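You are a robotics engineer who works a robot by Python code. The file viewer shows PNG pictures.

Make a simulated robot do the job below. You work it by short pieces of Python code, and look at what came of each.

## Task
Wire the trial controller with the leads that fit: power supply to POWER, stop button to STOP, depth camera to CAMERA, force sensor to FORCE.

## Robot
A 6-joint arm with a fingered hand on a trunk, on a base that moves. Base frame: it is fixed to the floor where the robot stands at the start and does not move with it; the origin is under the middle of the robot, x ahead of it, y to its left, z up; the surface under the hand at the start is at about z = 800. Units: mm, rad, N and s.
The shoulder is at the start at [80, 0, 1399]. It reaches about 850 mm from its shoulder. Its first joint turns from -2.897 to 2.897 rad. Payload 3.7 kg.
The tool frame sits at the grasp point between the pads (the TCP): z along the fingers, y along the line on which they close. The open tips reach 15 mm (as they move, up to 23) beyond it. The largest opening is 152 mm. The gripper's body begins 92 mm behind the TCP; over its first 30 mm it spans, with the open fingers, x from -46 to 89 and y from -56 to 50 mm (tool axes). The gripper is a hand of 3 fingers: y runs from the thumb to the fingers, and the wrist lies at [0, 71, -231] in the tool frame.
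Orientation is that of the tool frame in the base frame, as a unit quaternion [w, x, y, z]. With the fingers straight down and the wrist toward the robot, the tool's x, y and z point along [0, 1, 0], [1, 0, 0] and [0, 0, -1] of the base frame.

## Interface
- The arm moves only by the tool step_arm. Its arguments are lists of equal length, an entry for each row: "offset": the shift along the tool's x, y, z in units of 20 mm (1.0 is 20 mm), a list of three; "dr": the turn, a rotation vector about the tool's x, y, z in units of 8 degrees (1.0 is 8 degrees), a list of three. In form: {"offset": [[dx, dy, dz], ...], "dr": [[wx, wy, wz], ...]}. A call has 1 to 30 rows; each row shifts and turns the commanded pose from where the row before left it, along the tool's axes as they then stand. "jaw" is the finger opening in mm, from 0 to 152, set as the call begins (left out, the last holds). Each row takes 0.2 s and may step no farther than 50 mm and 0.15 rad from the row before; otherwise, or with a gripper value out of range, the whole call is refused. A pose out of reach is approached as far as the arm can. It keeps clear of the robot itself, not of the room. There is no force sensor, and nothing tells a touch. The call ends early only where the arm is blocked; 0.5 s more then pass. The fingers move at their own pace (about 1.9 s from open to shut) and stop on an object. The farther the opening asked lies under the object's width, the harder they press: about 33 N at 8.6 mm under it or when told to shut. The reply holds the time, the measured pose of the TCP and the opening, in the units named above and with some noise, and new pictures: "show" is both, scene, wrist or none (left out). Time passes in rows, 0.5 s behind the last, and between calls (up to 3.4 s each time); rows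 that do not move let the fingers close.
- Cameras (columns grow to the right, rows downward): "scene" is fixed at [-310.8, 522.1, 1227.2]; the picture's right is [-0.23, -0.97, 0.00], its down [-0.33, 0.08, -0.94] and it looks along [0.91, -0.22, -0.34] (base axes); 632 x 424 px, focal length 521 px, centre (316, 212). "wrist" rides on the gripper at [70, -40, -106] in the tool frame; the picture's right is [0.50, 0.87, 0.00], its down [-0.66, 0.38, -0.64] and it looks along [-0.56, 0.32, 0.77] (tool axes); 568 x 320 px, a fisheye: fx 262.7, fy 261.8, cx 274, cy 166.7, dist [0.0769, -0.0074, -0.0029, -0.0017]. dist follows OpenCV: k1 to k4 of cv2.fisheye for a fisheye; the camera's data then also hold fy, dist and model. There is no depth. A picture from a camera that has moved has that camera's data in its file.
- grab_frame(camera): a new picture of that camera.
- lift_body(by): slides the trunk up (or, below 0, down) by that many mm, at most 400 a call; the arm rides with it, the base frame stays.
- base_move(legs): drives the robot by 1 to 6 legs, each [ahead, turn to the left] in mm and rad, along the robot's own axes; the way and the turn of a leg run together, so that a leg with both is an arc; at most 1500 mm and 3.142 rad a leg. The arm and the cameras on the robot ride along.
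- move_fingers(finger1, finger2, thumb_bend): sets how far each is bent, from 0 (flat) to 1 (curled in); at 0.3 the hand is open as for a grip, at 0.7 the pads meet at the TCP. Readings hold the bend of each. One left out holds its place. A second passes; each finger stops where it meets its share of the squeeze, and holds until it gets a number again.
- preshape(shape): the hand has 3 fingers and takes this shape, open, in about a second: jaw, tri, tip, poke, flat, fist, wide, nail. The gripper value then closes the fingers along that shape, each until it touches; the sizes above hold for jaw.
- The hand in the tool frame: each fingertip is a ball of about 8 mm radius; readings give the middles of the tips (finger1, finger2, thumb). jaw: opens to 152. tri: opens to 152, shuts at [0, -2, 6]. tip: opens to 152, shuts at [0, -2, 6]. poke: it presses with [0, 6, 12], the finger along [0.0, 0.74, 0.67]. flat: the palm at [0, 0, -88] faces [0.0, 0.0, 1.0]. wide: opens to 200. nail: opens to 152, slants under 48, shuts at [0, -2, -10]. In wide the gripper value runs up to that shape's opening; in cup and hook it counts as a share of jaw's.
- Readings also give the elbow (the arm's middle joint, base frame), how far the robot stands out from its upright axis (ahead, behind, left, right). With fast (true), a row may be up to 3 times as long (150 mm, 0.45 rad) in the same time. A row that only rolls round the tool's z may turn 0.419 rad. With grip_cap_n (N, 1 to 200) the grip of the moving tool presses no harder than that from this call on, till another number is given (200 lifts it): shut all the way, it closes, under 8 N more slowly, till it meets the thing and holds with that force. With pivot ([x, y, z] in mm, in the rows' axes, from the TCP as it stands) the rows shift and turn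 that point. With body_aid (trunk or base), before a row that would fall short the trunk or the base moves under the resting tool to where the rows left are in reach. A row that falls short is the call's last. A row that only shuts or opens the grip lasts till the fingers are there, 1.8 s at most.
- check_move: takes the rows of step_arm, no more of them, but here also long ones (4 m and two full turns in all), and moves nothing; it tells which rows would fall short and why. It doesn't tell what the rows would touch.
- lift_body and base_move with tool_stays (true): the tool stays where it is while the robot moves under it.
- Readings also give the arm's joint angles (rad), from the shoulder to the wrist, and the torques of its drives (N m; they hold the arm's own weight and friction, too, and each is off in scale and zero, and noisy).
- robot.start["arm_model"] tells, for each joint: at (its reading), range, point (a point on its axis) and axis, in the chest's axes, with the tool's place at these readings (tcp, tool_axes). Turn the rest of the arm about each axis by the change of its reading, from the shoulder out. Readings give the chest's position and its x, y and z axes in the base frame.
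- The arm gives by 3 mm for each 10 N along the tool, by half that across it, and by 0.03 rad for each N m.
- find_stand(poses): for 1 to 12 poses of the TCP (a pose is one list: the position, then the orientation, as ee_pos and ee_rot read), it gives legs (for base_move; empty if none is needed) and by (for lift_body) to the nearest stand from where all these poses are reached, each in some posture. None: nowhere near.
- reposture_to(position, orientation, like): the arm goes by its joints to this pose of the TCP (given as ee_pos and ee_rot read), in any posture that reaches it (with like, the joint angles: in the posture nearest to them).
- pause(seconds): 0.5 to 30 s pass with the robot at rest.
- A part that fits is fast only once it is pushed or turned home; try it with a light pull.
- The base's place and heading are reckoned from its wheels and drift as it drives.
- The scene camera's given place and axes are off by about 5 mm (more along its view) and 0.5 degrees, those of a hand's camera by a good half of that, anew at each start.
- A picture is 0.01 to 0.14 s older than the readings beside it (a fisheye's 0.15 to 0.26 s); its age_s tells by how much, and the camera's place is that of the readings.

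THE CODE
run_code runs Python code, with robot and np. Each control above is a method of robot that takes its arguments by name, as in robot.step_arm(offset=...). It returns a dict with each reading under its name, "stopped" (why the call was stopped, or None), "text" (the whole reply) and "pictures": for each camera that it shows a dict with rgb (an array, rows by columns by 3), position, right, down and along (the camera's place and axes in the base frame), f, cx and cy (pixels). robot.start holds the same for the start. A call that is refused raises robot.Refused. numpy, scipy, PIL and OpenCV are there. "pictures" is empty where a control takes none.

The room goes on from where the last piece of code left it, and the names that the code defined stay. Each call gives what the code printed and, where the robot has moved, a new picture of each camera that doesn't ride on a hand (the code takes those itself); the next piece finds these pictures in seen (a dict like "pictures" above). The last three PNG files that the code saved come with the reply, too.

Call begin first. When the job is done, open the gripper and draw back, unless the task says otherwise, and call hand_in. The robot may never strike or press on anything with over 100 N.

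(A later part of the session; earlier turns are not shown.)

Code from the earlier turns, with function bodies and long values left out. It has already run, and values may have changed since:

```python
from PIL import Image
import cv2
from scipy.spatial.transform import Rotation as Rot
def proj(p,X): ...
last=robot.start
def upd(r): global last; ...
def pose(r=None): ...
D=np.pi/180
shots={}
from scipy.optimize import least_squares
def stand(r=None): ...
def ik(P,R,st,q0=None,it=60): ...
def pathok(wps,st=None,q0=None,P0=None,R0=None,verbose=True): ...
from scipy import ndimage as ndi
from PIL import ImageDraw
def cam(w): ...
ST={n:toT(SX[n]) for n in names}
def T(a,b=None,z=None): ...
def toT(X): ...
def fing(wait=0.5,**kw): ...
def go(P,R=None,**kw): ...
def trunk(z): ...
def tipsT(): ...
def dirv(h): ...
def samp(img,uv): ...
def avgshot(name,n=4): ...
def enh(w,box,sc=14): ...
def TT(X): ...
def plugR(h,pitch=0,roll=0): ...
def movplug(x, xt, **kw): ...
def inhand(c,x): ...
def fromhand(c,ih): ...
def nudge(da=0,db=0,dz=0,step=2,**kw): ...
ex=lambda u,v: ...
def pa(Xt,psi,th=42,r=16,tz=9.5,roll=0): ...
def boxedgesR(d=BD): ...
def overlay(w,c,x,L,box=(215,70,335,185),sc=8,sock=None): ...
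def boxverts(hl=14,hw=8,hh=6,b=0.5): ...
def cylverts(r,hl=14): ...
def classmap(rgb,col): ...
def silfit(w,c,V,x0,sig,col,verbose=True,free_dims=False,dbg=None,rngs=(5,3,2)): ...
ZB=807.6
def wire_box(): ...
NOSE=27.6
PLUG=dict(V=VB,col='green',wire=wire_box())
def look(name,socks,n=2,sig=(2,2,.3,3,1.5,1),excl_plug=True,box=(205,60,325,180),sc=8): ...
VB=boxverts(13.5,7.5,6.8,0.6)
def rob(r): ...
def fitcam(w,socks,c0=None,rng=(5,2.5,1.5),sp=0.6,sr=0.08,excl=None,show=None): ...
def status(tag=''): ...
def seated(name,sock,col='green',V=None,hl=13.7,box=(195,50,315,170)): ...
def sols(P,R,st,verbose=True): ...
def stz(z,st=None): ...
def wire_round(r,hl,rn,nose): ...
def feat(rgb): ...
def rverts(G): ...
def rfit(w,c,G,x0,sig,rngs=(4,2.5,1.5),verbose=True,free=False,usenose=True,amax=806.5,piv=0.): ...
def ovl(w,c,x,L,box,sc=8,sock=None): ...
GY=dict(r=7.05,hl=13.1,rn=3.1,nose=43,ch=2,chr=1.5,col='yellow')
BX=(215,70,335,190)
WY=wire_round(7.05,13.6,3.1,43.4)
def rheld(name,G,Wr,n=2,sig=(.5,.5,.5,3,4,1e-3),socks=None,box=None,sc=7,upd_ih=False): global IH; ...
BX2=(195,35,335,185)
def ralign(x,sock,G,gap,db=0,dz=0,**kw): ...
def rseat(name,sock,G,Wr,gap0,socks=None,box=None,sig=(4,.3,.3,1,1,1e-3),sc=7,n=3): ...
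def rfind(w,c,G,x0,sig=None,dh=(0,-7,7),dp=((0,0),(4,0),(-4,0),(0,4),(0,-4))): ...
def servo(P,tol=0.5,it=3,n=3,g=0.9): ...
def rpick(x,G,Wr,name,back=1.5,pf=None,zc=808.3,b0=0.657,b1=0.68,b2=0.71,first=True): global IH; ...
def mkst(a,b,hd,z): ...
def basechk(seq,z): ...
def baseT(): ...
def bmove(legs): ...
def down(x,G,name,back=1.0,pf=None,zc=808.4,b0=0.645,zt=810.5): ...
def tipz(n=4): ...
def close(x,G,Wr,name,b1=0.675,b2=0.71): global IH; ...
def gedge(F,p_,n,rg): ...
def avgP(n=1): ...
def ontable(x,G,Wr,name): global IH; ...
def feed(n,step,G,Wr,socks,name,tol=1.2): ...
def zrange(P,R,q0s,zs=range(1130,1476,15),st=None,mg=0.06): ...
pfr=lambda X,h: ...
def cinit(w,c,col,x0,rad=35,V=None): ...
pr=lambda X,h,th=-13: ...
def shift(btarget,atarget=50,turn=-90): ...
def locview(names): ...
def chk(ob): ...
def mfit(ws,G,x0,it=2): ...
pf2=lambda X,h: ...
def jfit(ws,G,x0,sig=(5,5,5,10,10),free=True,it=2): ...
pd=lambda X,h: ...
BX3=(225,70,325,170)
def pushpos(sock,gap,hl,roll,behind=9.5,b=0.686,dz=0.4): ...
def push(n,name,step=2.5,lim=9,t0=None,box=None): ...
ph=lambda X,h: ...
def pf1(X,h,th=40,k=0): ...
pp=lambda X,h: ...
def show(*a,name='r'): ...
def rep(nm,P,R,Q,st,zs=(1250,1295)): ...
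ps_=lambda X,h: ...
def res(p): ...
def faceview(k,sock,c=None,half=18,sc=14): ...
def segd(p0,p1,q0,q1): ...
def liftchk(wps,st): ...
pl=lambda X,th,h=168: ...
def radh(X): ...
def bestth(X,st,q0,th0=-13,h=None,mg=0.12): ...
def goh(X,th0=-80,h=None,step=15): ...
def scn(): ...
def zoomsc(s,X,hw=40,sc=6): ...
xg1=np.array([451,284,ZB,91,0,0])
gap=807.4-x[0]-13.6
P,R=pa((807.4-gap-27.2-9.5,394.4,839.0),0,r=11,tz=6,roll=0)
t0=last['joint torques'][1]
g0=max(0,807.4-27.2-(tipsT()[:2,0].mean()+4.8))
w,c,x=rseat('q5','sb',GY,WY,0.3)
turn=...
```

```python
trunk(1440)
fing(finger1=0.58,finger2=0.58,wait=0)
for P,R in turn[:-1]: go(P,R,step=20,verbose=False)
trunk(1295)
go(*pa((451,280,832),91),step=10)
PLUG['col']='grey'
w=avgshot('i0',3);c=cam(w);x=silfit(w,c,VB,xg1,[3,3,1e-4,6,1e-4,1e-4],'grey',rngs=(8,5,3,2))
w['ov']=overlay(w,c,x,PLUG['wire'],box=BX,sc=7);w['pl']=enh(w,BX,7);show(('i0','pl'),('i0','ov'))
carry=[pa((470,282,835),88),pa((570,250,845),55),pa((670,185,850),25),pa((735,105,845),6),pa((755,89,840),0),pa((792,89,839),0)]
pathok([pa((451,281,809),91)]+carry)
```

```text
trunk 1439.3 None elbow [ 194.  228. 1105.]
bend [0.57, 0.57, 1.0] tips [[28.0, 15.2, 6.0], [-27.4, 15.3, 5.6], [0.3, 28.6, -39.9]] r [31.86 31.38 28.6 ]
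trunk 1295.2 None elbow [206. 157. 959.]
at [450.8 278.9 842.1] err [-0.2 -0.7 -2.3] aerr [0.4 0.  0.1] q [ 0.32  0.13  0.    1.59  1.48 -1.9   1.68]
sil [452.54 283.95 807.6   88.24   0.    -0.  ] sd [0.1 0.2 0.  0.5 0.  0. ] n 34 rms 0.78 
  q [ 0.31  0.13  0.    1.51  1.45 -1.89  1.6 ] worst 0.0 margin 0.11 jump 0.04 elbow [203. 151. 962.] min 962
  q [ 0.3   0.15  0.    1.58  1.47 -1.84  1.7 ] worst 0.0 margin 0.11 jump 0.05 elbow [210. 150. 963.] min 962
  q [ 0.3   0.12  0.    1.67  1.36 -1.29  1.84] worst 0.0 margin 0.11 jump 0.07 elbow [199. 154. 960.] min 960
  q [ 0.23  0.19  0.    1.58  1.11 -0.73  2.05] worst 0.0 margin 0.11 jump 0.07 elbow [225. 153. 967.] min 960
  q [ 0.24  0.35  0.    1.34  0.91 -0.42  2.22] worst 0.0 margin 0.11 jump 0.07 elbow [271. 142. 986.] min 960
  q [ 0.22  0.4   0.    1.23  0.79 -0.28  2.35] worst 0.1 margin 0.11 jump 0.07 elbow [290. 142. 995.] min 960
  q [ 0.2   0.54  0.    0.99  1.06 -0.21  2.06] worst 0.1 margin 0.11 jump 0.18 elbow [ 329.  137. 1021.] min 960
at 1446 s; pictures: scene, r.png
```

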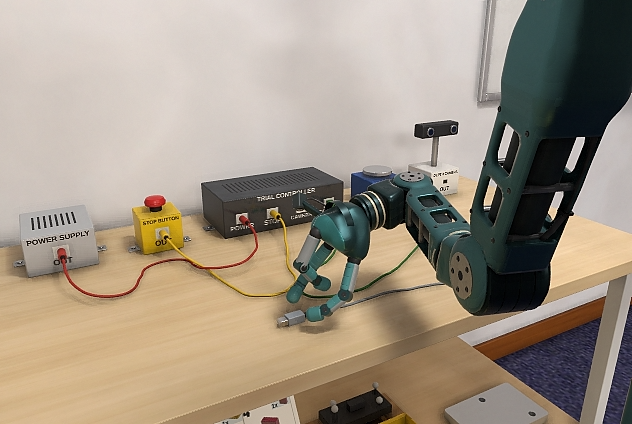

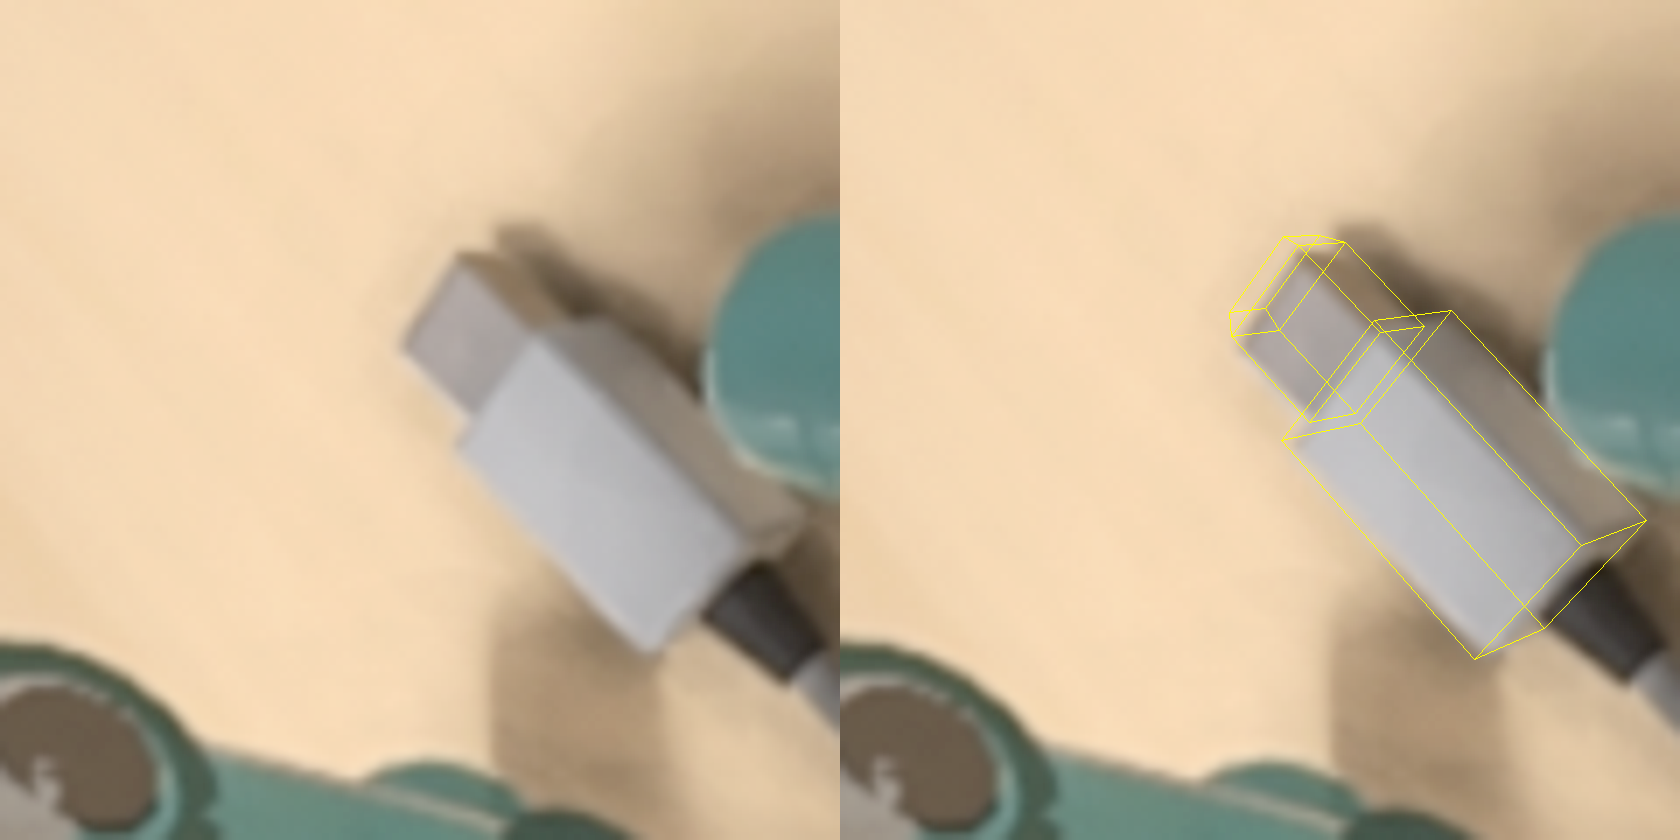

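```python
def gedges(nl=24.8):
    L_,W_,H_=13.3,7.2,6.5;nw,nh=5.8,4.0
    E=[((-L_,W_,H_),(L_,W_,H_),'s'),((-L_,-W_,H_),(L_,-W_,H_),'i'),((L_,-W_,H_),(L_,W_,H_),'i'),((-L_,-W_,H_),(-L_,W_,H_),'i'),
       ((L_,-W_,-H_),(L_,-W_,H_),'i'),((-L_,-W_,-H_),(L_,-W_,-H_),'b'),
       ((15.5,nw,nh),(nl,nw,nh),'n'),((15,-nw,nh),(nl,-nw,nh),'n'),((nl,-nw,nh),(nl,nw,nh),'n'),((15,-nw,-nh),(nl,-nw,-nh),'nb')]
    return [(np.array(a,float),np.array(b,float),t) for a,b,t in E]
def efit(w,c,x0,sig,rngs=(3,2,1.5),nl=24.8,amax=806.5,verbose=True,skip=()):
    rgb=cv2.GaussianBlur(w['rgb'].astype(np.float32),(0,0),0.5);_,teal,_=classmap(w['rgb'],'grey');tf=ndi.binary_dilation(teal).astype(np.float32)
    x0=np.array(x0,float);x=x0.copy();sig=np.array(sig,float)
    for rg in rngs:
        Pm=[];N=[];TG=[];Ty=[]
        for a,b,t in gedges(nl):
            if t in skip: continue
            uv=proj(c,TT(x[:3]+np.array([a,b])@plugR(*x[3:]).T));d=uv[1]-uv[0];ln=np.linalg.norm(d);n=np.array([d[1],-d[0]])/ln;k=max(2,int(ln/1.5))
            for s_ in (np.arange(k)+.5)/k:
                if min(s_,1-s_)*ln<1.6: continue
                V=a+s_*(b-a);X=x[:3]+plugR(*x[3:])@V
                if X[0]>amax: continue
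                p_=proj(c,T(X));s=np.arange(-rg-1,rg+1.01,0.25);line=p_+s[:,None]*n
                if samp(tf,line).max()>0.5: continue
                col=samp(rgb,line);g=np.linalg.norm(col[8:]-col[:-8],axis=1)/(col.mean()+20);i=int(g.argmax())
                if i<1 or i>len(g)-2 or g[i]<0.07: continue
                off=0.5*(g[i-1]-g[i+1])/(g[i-1]-2*g[i]+g[i+1]-1e-9)
                Pm.append(V);N.append(n);TG.append(p_+(s[i+4]+0.25*off)*n);Ty.append(t)
        Pm,N,TG=map(np.array,(Pm,N,TG));wt=np.array([{'s':.3,'i':.35,'b':.9,'n':.3,'nb':.7}[t] for t in Ty])
        f=lambda z:np.r_[((proj(c,TT(z[:3]+Pm@plugR(*z[3:6]).T))-TG)*N).sum(1)/wt,(z-x0)/sig]
        s_=least_squares(f,x,loss='soft_l1');x=s_.x
    r=s_.fun[:len(Pm)]*wt;w['pts']=TG
    if verbose: print('efit',x.round(2),'n',len(Pm),'mad',np.median(np.abs(r)).round(2))
    return x
def eovl(w,c,x,box=BX,sc=7,sock=None,nl=24.8):
    im=Image.fromarray(overlay(w,c,x,[(a,b) for a,b,t in gedges(nl)],box=box,sc=sc,sock=sock));d=ImageDraw.Draw(im)
    for p_ in w.get('pts',[]):
        u_,v_=(p_+.5-np.array(box[:2]))*sc-.5;d.ellipse([u_-1.5,v_-1.5,u_+1.5,v_+1.5],fill=(0,0,255))
    return np.array(im)
x=efit(w,c,x,[3,3,1e-4,6,1e-4,1e-4]);w['ov']=eovl(w,c,x)
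x2=efit(w,c,x,[3,3,1,6,3,6]);w['ov2']=eovl(w,c,x2)
show(('i0','ov'),('i0','ov2'))
```

```text
efit [452.45 283.48 807.6   89.74   0.    -0.  ] n 116 mad 0.37
efit [453.43 282.89 809.22  88.57   2.74  -1.23] n 116 mad 0.32
at 1446 s; pictures: r.png
```

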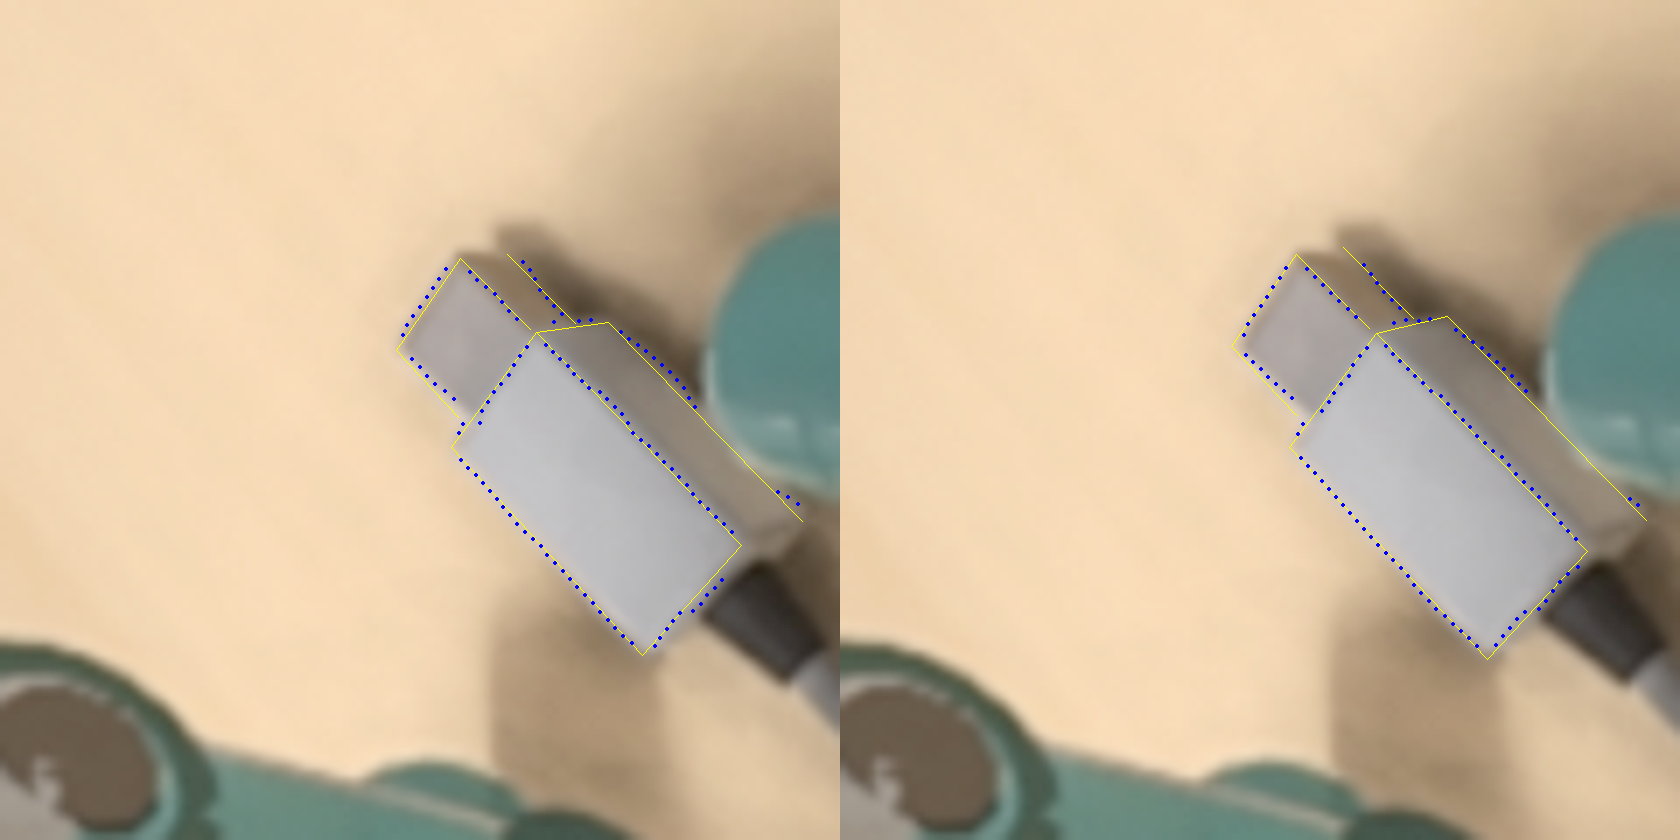

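```python
def gedges(nl=25.3):
    nl=25.3;L_,W_,H_=13.35,7.35,6.5;nw,nh=5.5,3.95
    E=[((-L_,W_,H_),(L_,W_,H_),'s'),((-L_,-W_,H_),(L_,-W_,H_),'i'),((L_,-W_,H_),(L_,W_,H_),'i'),((-L_,-W_,H_),(-L_,W_,H_),'i'),
       ((L_,-W_,-H_),(L_,-W_,H_),'i'),((-L_,-W_-.2,-H_-.2),(L_,-W_-.2,-H_-.2),'b'),
       ((15.5,nw,nh),(nl,nw,nh),'n'),((15,-nw,nh),(nl,-nw,nh),'n'),((nl,-nw,nh),(nl,nw,nh),'n'),((15,-nw-.3,-nh),(nl,-nw-.3,-nh),'nb')]
    return [(np.array(a,float),np.array(b,float),t) for a,b,t in E]
FLAT=[3,3,1e-4,6,1e-4,1e-4]
def bdown(x,name,back=3.5):
    x=np.array(x,float);C=x[:3]-back*dirv(x[3])
    fing(finger1=0.615,finger2=0.615,wait=0)
    go(*pa((C[0],C[1],816),x[3]),step=5,verbose=False)
    w=avgshot(name,3);c=cam(w);x=efit(w,c,x,FLAT,rngs=(4,2,1.5));w['ov']=eovl(w,c,x)
    C=x[:3]-back*dirv(x[3]);print('servo',servo(pa((C[0],C[1],814),x[3])[0],it=2,tol=.6).round(1))
    fing(finger1=0.635,finger2=0.635,wait=0);status()
    nudge(dz=810.8-tipsT()[:2,2].mean(),step=3);status()
    print('tips rel',[(round(float((t-x[:3])@dirv(x[3])),1),round(float((t-x[:3])@dirv(x[3]+90)),1)) for t in tipsT()[:2]])
    return x
x=bdown(x,'i1')
w=avgshot('i2',2);w['pl']=enh(w,BX,7);show(('i1','ov'),('i2','pl'))
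```

```text
bend [0.61, 0.61, 1.0] tips [[21.8, 13.3, 6.0], [-22.2, 13.2, 6.4], [-0.4, 29.2, -39.6]] r [25.54 25.83 29.2 ]
efit [452.93 283.43 807.6   89.55   0.    -0.  ] n 119 mad 0.26
servo [ 0.4 -0.  -0.5]
bend [0.63, 0.63, 0.99] tips [[19.5, 11.5, 5.4], [-17.7, 10.9, 5.6], [-0.6, 30.2, -39.3]] r [22.64 20.79 30.21]
 tcp [452.6 279.5 826.9] cmd [452.5 279.5 828.1] tips [472.1 274.7 815.1 434.9 275.2 815.5] tq [-0.54, 10.52, 1.63, 6.79, 0.87, -0.07, -0.02]
 tcp [452.2 280.5 823.3] cmd [452.5 279.5 823.6] tips [471.7 275.6 811.5 434.5 276.2 811.9] tq [-0.75, 11.1, 1.53, 6.8, 0.89, -0.01, -0.02]
tips rel [(-7.7, -18.8), (-7.4, 18.4)]
at 1451 s; pictures: scene, r.png
```

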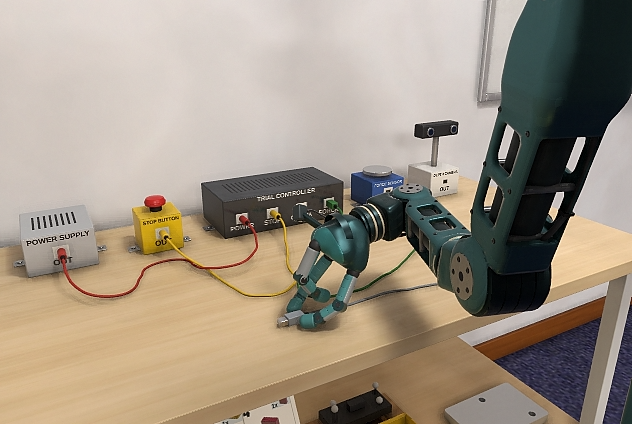

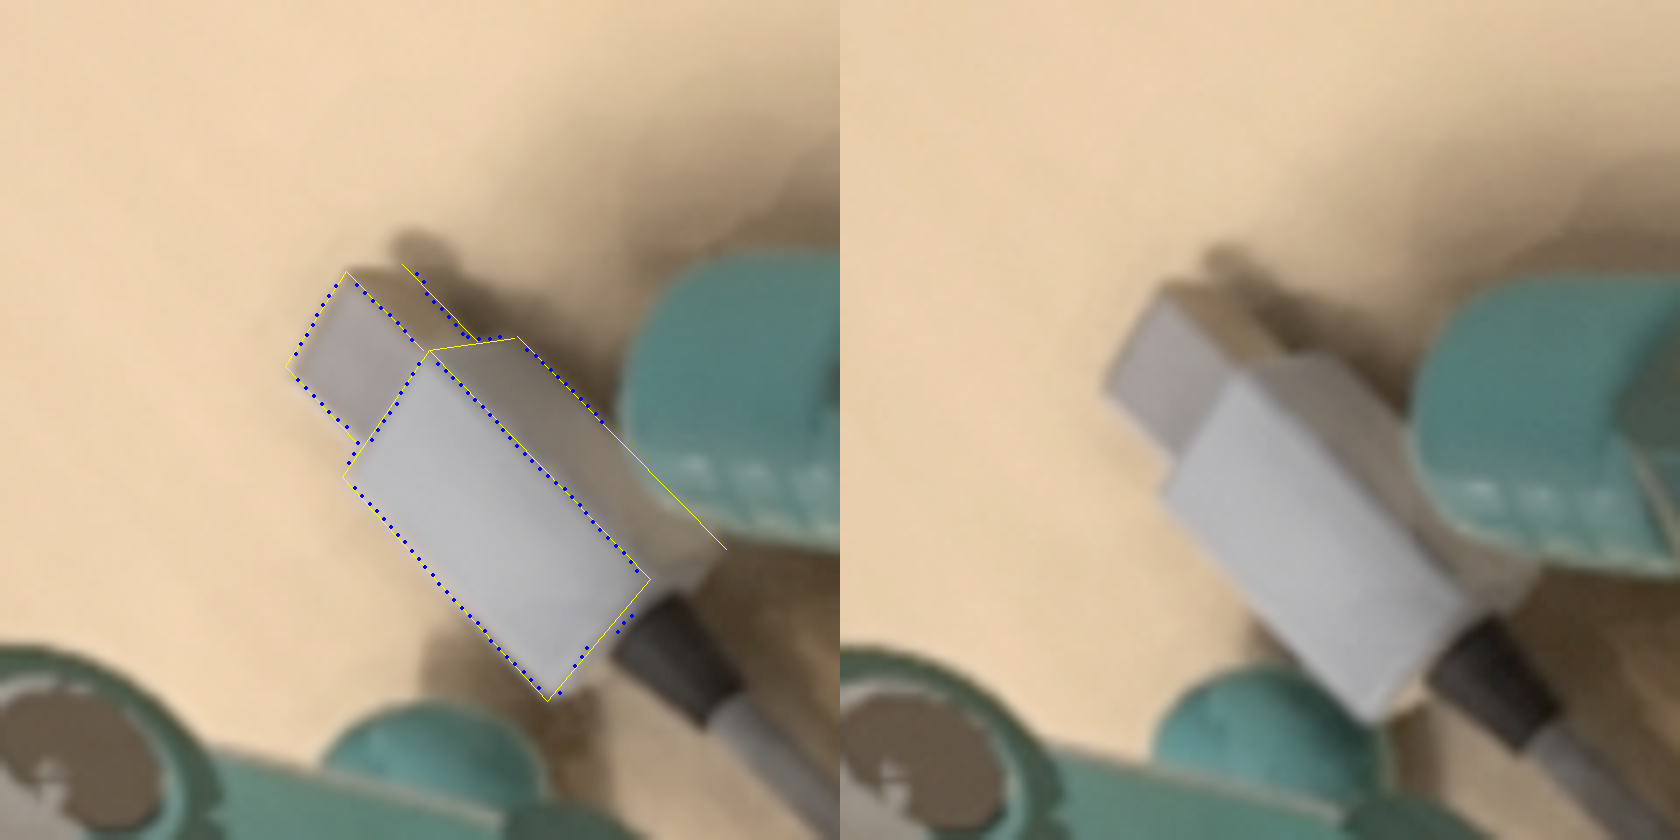

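```python
fing(finger1=0.648,finger2=0.648,wait=0)
nudge(dz=-1.8);status()
fing(finger1=0.715,finger2=0.715,wait=0);status()
w=avgshot('i3',3);c=cam(w);x=efit(w,c,x+np.r_[1*dirv(x[3]),0,0,0],[3,3,0.3,6,1,1],rngs=(5,3,1.5));IH=inhand(c,x);w['ov']=eovl(w,c,x)
nudge(dz=10,step=4)
w=avgshot('i4',2);c=cam(w);x0=fromhand(c,IH);x=efit(w,c,x0,[.5,.5,.5,3,4,3]);w['ov']=eovl(w,c,x);print(x0.round(1));status()
show(('i3','ov'),('i4','ov'))
```

```text
bend [0.64, 0.64, 0.99] tips [[16.9, 10.1, 6.0], [-17.3, 10.2, 6.1], [-0.6, 30.2, -39.3]] r [19.69 20.08 30.21]
 tcp [452.9 279.6 821.6] cmd [452.5 279.5 821.8] tips [469.8 276.3 810.3 435.6 276.1 810.3] tq [-0.75, 10.41, 1.4, 6.61, 0.95, -0.09, -0.05]
bend [0.65, 0.65, 1.0] tips [[13.0, 7.8, 8.9], [-13.6, 7.9, 9.3], [-0.5, 29.2, -39.9]] r [15.16 15.73 29.2 ]
 tcp [452.3 278.9 821.8] cmd [452.5 279.5 821.8] tips [465.3 279.1 810.  438.7 279.2 809.6] tq [-0.63, 9.76, 1.36, 5.87, 0.48, -0.1, -0.04]
efit [453.   284.81 808.31  88.18   2.16  -2.27] n 90 mad 0.28
efit [453.48 285.68 816.08  86.36   0.7   -6.13] n 87 mad 0.3
[453.  285.9 816.5  87.6   2.2  -2.3]
 tcp [453.2 279.4 830.5] cmd [452.5 279.5 831.8] tips [466.2 279.4 818.7 439.6 279.8 818.3] tq [-0.57, 10.58, 1.52, 6.42, 0.96, -0.07, -0.02]
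at 1456 s; pictures: scene, r.png
```

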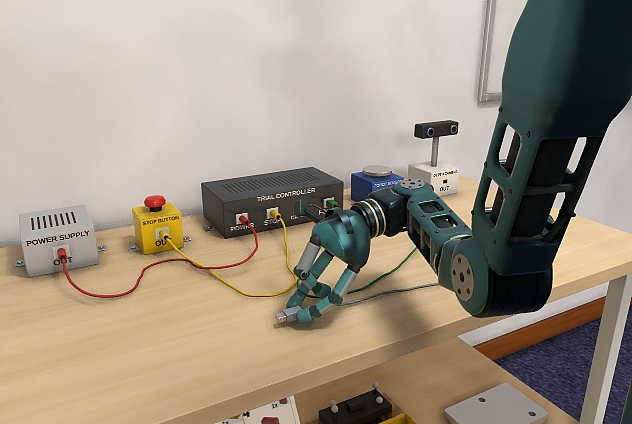

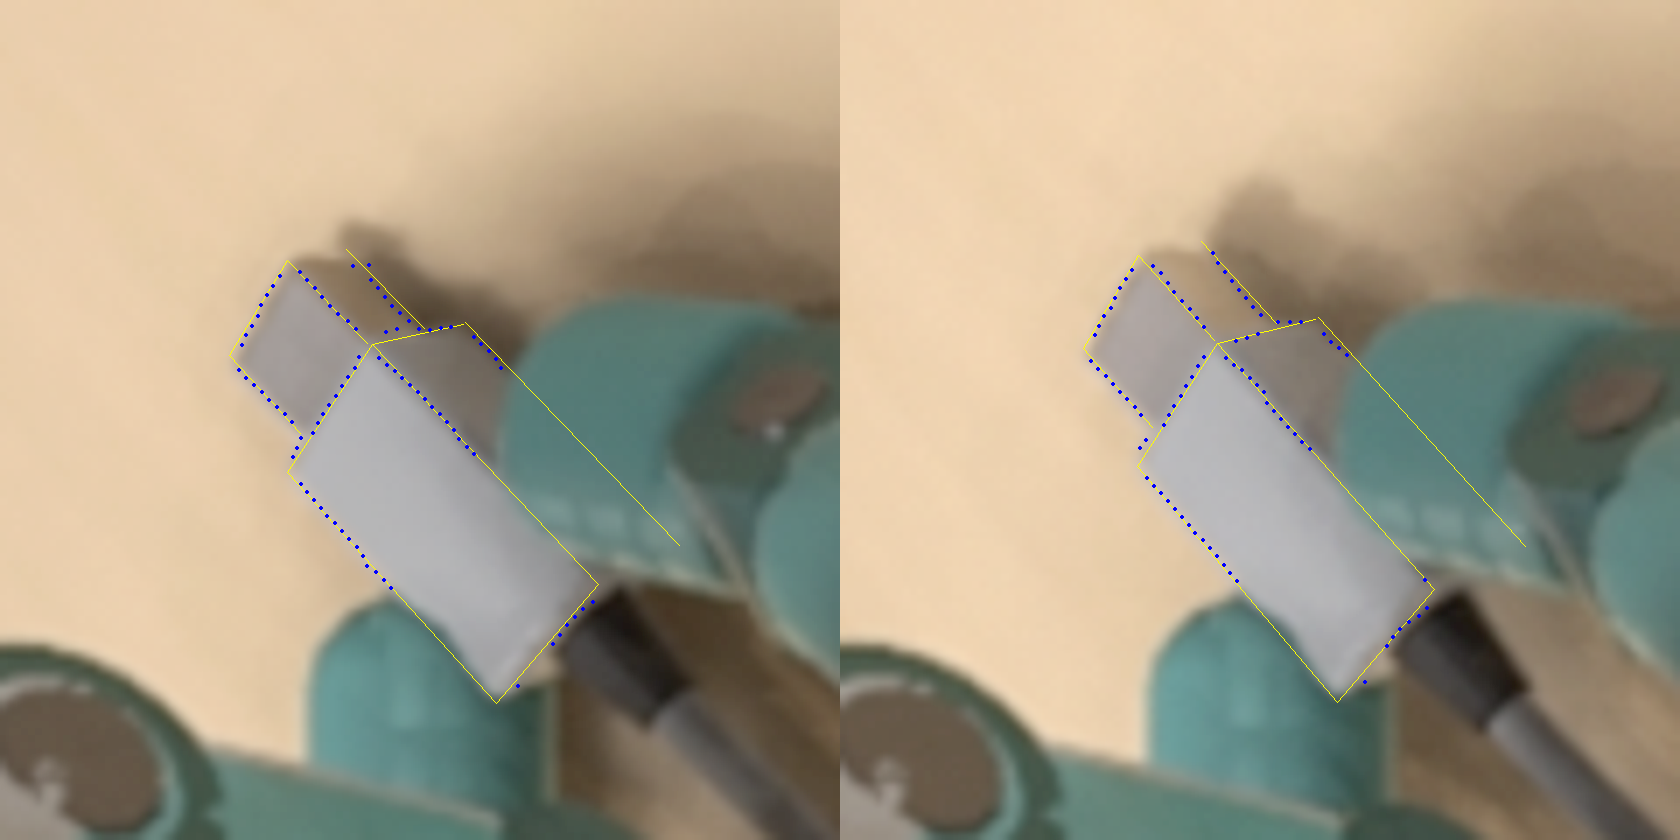

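```python
w3=shots['i3'];c3=cam(w3)
xf=efit(w3,c3,[453,284.8,ZB,88.5,0,0],FLAT);SGF=[.5,.5,.3,3,4,3]
xr=efit(w3,c3,xf,SGF);BI=(plugR(*xr[3:]).T@(xf[:3]-xr[:3]),plugR(*xr[3:]).T@plugR(*xf[3:]));IH=inhand(c3,xf)
def unb(x):
    R_=plugR(*x[3:]);e=Rot.from_matrix(R_@BI[1]).as_euler('ZYX')/D;return np.r_[x[:3]+R_@BI[0],e[0],-e[1],e[2]]
print(unb(xr).round(2))
def glook(name,sock,n=2,sig=None,box=BX3,sc=7):
    w=avgshot(name,n);c=cam(w);x0=fromhand(c,IH)
    if sock:
        pts=np.array([p for ab in PLUG['wire'] for p in ab]);pts=pts[pts[:,0]+x0[0]<808.5]
        hull=cv2.convexHull(proj(c,TT(x0[:3]+pts@plugR(*x0[3:]).T)).astype(np.float32))
        c=fitcam(w,[sock],excl=lambda u,v: cv2.pointPolygonTest(hull,(float(u),float(v)),True)>-2.5);x0=fromhand(c,IH)
    xr=efit(w,c,x0,sig or SGF,verbose=False);x=unb(xr)
    tp=lambda x:x[:3]+plugR(*x[3:])@np.array([NOSE,0,0])-ST[sock or 'cam']
    print(name,'rigid',x0.round(1),'tip',tp(x0).round(1),'\n   fit',x.round(1),'tip',tp(x).round(2),c.get('fit'),'tq',last['joint torques'][:4],np.array(last['fingertips'])[:2].ravel())
    w['ov']=eovl(w,c,xr,box=box,sc=sc,sock=sock);w['pl']=enh(w,box,sc);return w,c,x
for P,R in carry[:4]: go(P,R,step=18,verbose=False,free=False)
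go(*pa((752,89,840),1.5),step=10,verbose=False,free=False)
w,c,x=glook('j0','cam',box=BX2,sc=6)
show(('j0','pl'),('j0','ov'))
```

```text
efit [452.26 285.46 807.6   89.11   0.    -0.  ] n 82 mad 0.18
efit [452.51 285.09 807.77  87.51   2.82  -1.57] n 89 mad 0.34
[452.26 285.46 807.6   89.11   0.    -0.  ]
j0 rigid [759.   87.9 837.4   0.2   0.1  -0.2] tip [-20.8  -1.2  -1.4] 
   fit [758.8  87.3 837.3  -0.6   0.2  -0.4] tip [-21.05  -2.2   -1.5 ] (32, 0.18, array([ 1.34, -0.62,  0.18])) tq [-0.69, 16.86, 1.5, 8.32] [ 13.    7.8   8.9 -13.6   7.9   9.3]
at 1463 s; pictures: scene, r.png
```

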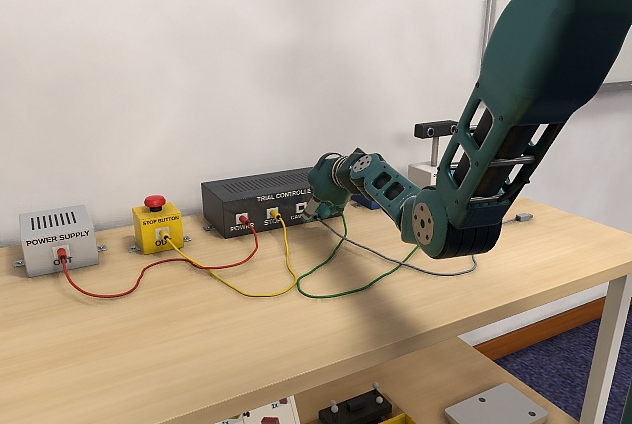

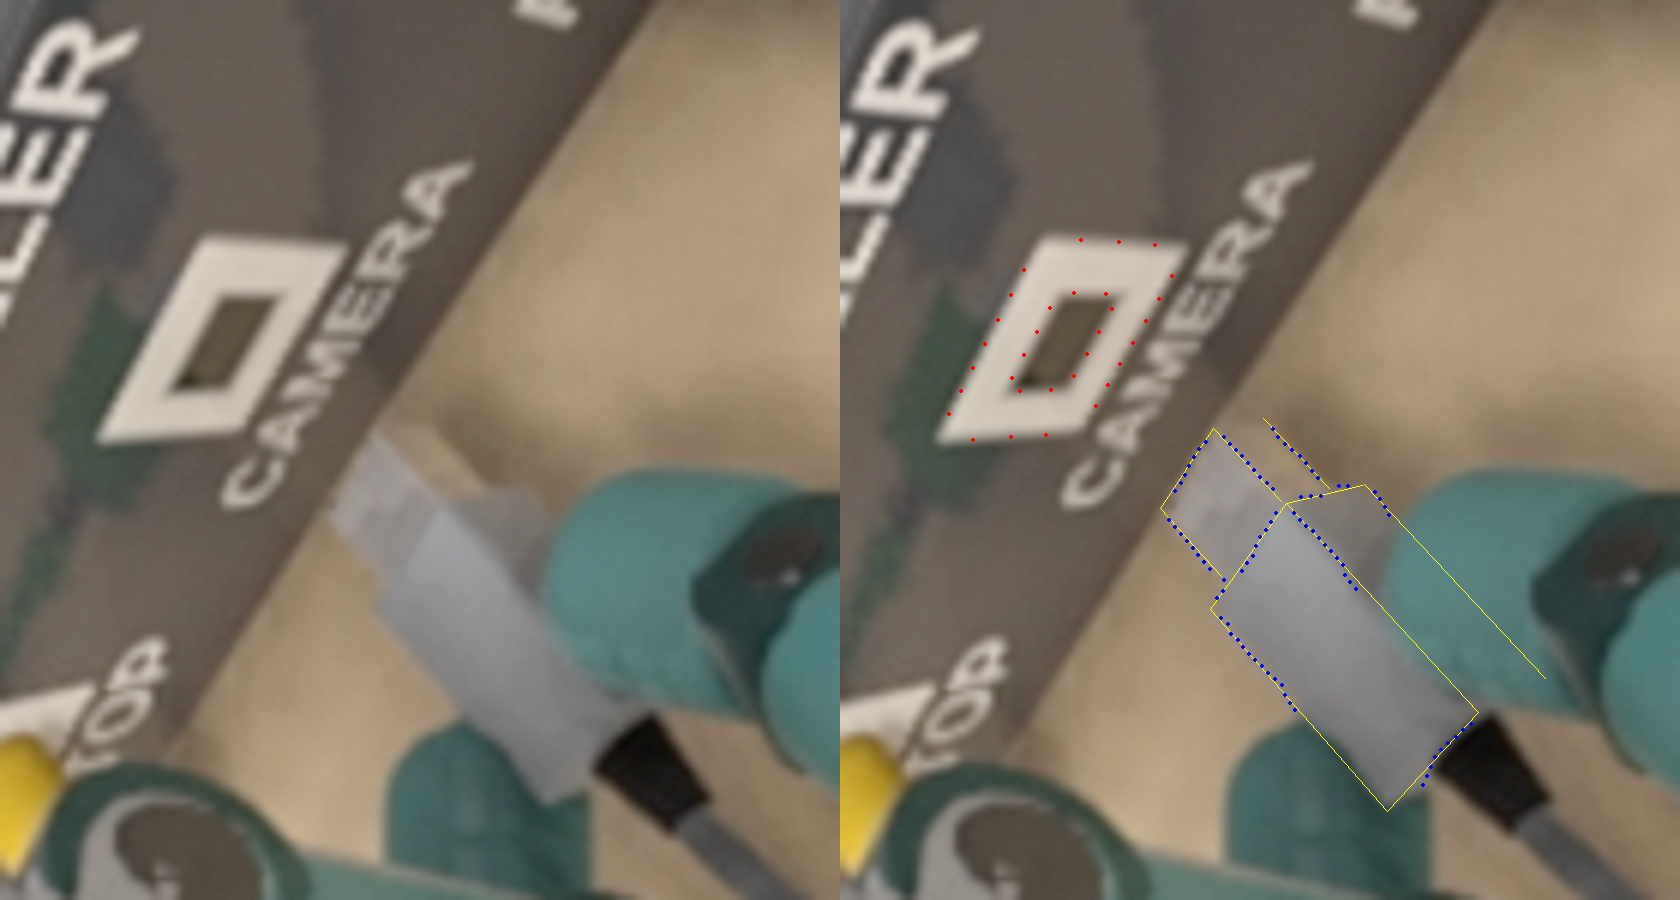

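```python
IH=inhand(c,x)
def galign(x,sock,gap,db=0,dz=0): return movplug(x,np.r_[ST[sock]+[-NOSE-gap,db,dz],0,0,0],verbose=False)
galign(x,'cam',3,0,0.6)
w,c,x=glook('j1','cam')
tip=x[:3]+plugR(*x[3:])@np.array([NOSE,0,0])-ST['cam']
nudge(-0.8-tip[0],-0.8*tip[1],0.8*(0.6-tip[2]))
w,c,x=glook('j2','cam')
show(('j1','ov'),('j2','pl'),name='r');show(('j2','ov'),name='r2')
```

```text
j1 rigid [776.3  89.6 839.5   0.1  -0.2  -0.2] tip [-3.5  0.5  0.6] 
   fit [776.6  89.7 839.5   0.2   1.6  -0.9] tip [-3.23  0.57  1.44] (23, 0.25, array([ 0.36, -0.47, -0.13])) tq [-0.5, 17.3, 1.63, 8.44] [ 13.    7.8   8.9 -13.6   7.9   9.3]
j2 rigid [778.6  88.6 838.9   0.1  -0.2  -0.2] tip [-1.3 -0.6  0. ] 
   fit [778.3  88.3 839.2   2.   -1.1  -0.4] tip [-1.52  0.12 -0.19] (20, 0.23, array([-0.34, -0.17, -0.14])) tq [-0.85, 17.24, 1.46, 8.08] [ 13.    7.8   8.9 -13.6   7.9   9.3]
at 1467 s; pictures: scene, r.png, r2.png
```

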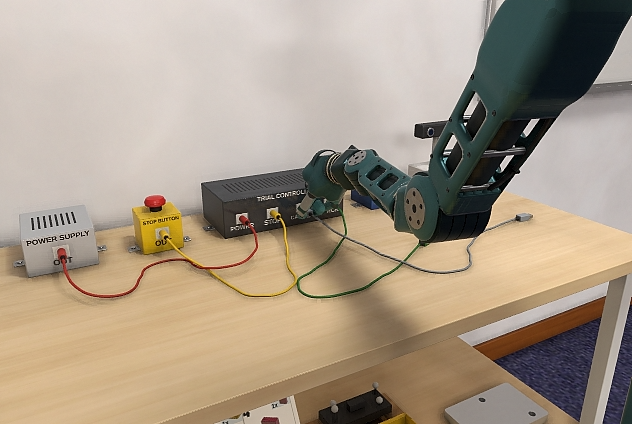

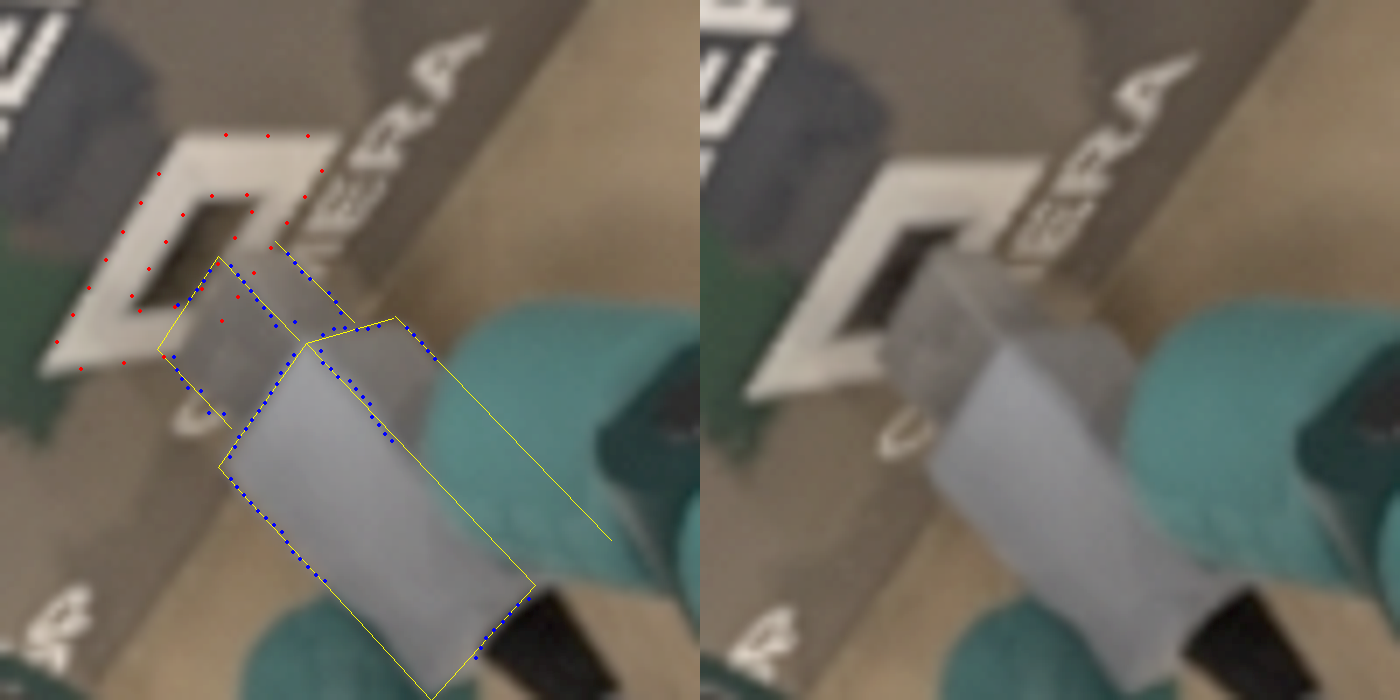

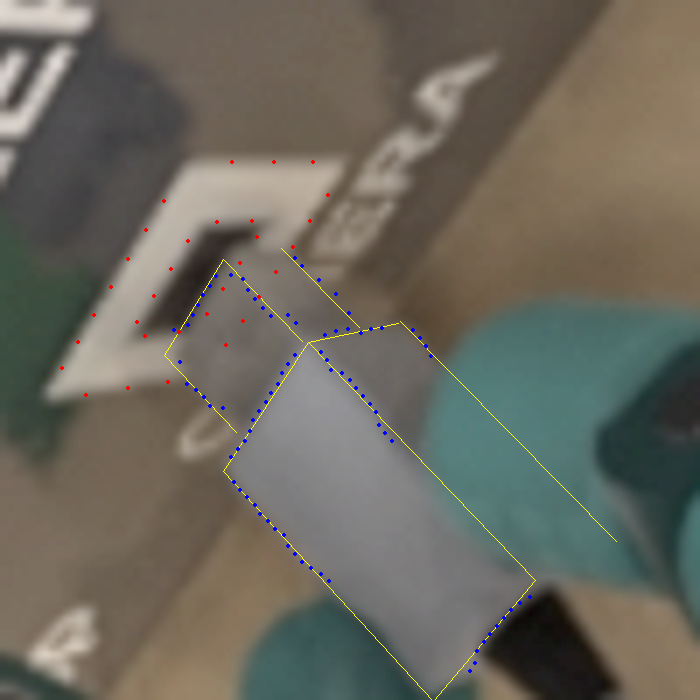

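```python
t0=17.3
nudge(1.0,0.5,0.6)
for i in range(3):
    nudge(2.5)
    w,c,x=glook('j%d'%(i+3),'cam',n=1,sig=[1.5,.5,.3,2,3,1])
    d=last['joint torques'][1]-t0;print('   dT',round(d,1))
    if d>2.5: break
im=np.hstack([shots['j%d'%(k+3)]['pl'][60:660,0:600] for k in range(i+1)]);Image.fromarray(im).save('r2.png');status()
```

```text
j3 rigid [780.1  89.4 838.5  -0.1  -0.5  -0.1] tip [ 0.3  0.1 -0.6] 
   fit [779.5  89.5 838.7  -0.4  -0.9   1.2] tip [-0.31  0.14 -0.57] (14, 0.16, array([0.3 , 0.05, 0.18])) tq [-1.62, 20.43, 1.62, 8.73] [ 13.    7.8   8.9 -13.6   7.9   9.3]
   dT 3.1
 tcp [773.8  90.3 852.5] cmd [775.6  90.8 854.6] tips [774.3  77.4 840.6 773.7 104.  840.3] tq [-1.62, 20.43, 1.62, 8.73, 0.42, 0.6, 0.0]
at 1469 s; pictures: scene, r2.png
```

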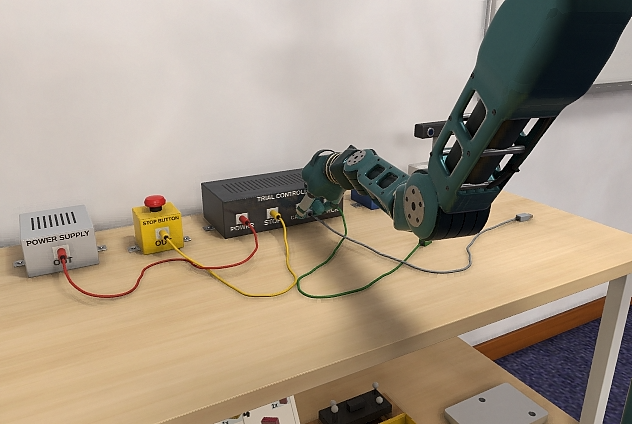

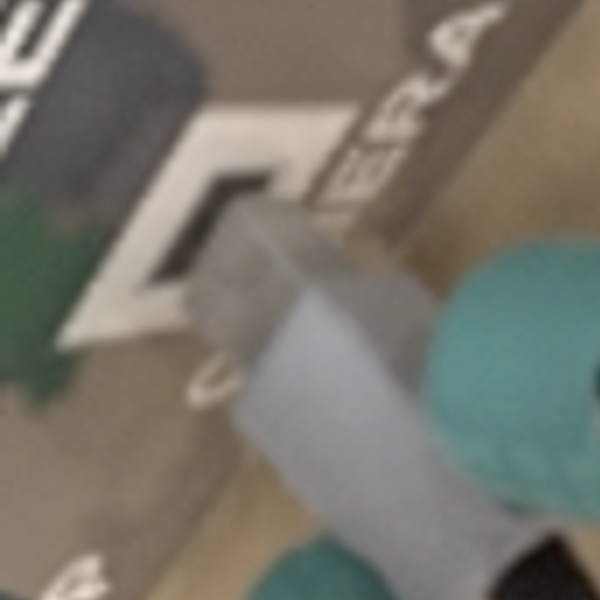

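```python
nudge(-3.5);nudge(0,0,1.5)
w,c,x=glook('j4','cam',n=2,sig=[1.5,.5,.3,2,3,1])
for i in range(3):
    nudge(2.0)
    w,c,x=glook('k%d'%i,'cam',n=1,sig=[1.5,.5,.3,2,3,1])
    d=last['joint torques'][1]-t0;print('   dT',round(d,1))
    if d>2.0: break
im=np.hstack([shots[k]['pl'][60:660,0:600] for k in ['j4','k0','k%d'%i]]);Image.fromarray(im).save('r2.png');status()
```

```text
j4 rigid [778.9  89.7 840.2   0.   -0.3  -0.2] tip [-0.9  0.5  1.2] 
   fit [779.3  89.7 840.    0.6   2.1  -0.5] tip [-0.58  0.75  2.17] (17, 0.15, array([ 0.64, -0.87, -0.32])) tq [-0.48, 17.98, 1.21, 8.25] [ 13.    7.8   8.9 -13.6   7.9   9.3]
k0 rigid [780.   89.4 840.   -0.   -0.2  -0.2] tip [0.2 0.2 1.1] 
   fit [780.6  89.8 839.7  -3.    4.9  -0.3] tip [ 0.64 -0.79  3.23] (15, 0.11, array([-0.25,  0.34,  0.2 ])) tq [-1.02, 19.62, 1.33, 8.58] [ 13.    7.8   8.9 -13.6   7.9   9.3]
   dT 2.3
 tcp [773.   89.4 855.3] cmd [774.1  90.8 856.1] tips [773.5  76.5 843.4 772.8 103.1 843.1] tq [-1.02, 19.62, 1.33, 8.58, 0.31, 0.53, -0.02]
at 1472 s; pictures: scene, r2.png
```

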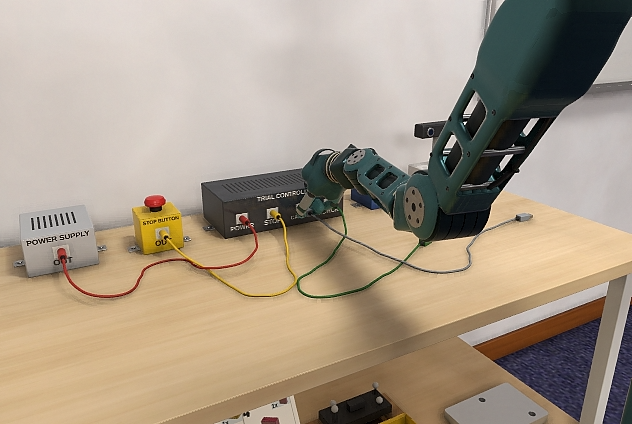

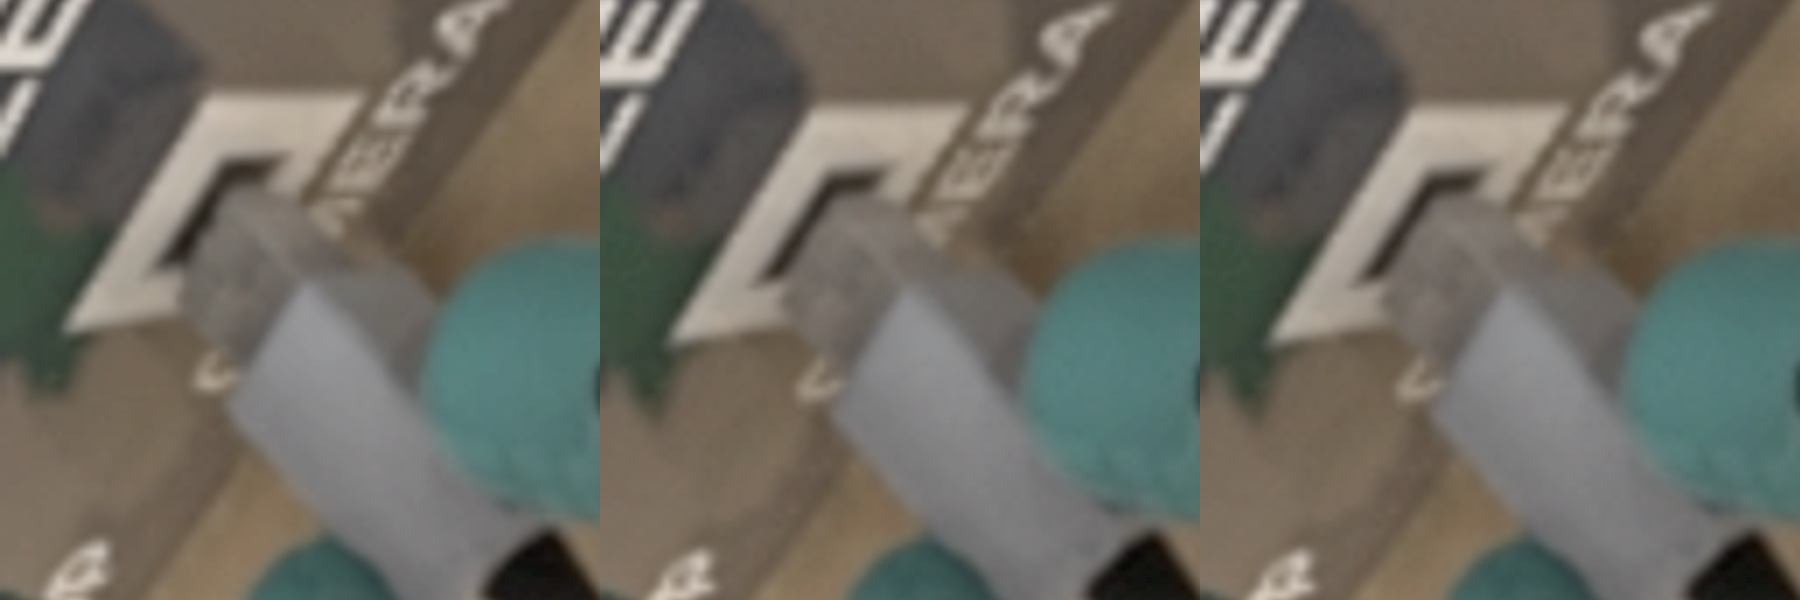

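```python
nudge(-1.0)
w=avgshot('k3',4);status()
def fv(k,sock,half=14,sc=22):
    w=shots[k];c0=cam(w);x0=fromhand(c0,IH)
    pts=np.array([p for ab in PLUG['wire'] for p in ab]);pts=pts[pts[:,0]+x0[0]<808.5]
    hull=cv2.convexHull(proj(c0,TT(x0[:3]+pts@plugR(*x0[3:]).T)).astype(np.float32))
    c=fitcam(w,[sock],excl=lambda u,v: cv2.pointPolygonTest(hull,(float(u),float(v)),True)>-2.5);s_=ST[sock]
    g=np.arange(-half*sc,half*sc+1)/sc;B_,Z_=np.meshgrid(-g,-g)
    Xs=np.stack([np.full(B_.size,s_[0]),s_[1]+B_.ravel(),s_[2]+Z_.ravel()],1);uv=proj(c,TT(Xs)).astype(np.float32)
    im=cv2.remap(w['rgb'],uv[:,0].reshape(B_.shape),uv[:,1].reshape(B_.shape),cv2.INTER_CUBIC)
    im=np.clip((im/255.)**0.7*255*1.3,0,255).astype(np.uint8);im=Image.fromarray(im);d=ImageDraw.Draw(im);n=half*sc
    d.rectangle([n-6.65*sc,n-4.8*sc,n+6.65*sc,n+4.8*sc],outline=(255,0,0))
    x0=fromhand(c,IH);o=toT(c['position'])
    for a,b in PLUG['wire'][12:]:
        P2=[]
        for V in (a,b):
            X=x0[:3]+plugR(*x0[3:])@V;X=o+(X-o)*(s_[0]-o[0])/(X[0]-o[0]);P2.append((n-(X[1]-s_[1])*sc,n-(X[2]-s_[2])*sc))
        if k!='k3': break
        d.line(P2,fill=(255,255,0))
    return np.array(im)
Image.fromarray(np.hstack([fv(k,'cam') for k in ['j3','k0','k3']])).save('r2.png')
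shots['k3']['pl']=enh(shots['k3'],(235,85,295,145),15);show(('k3','pl'))
```

```text
tcp [773.4  91.5 856.8] cmd [773.1  90.8 856.1] tips [773.9  78.5 845.  773.3 105.1 844.6] tq [-0.79, 18.26, 1.42, 8.22, 0.26, 0.45, -0.06]
at 1473 s; pictures: scene, r2.png, r.png
```

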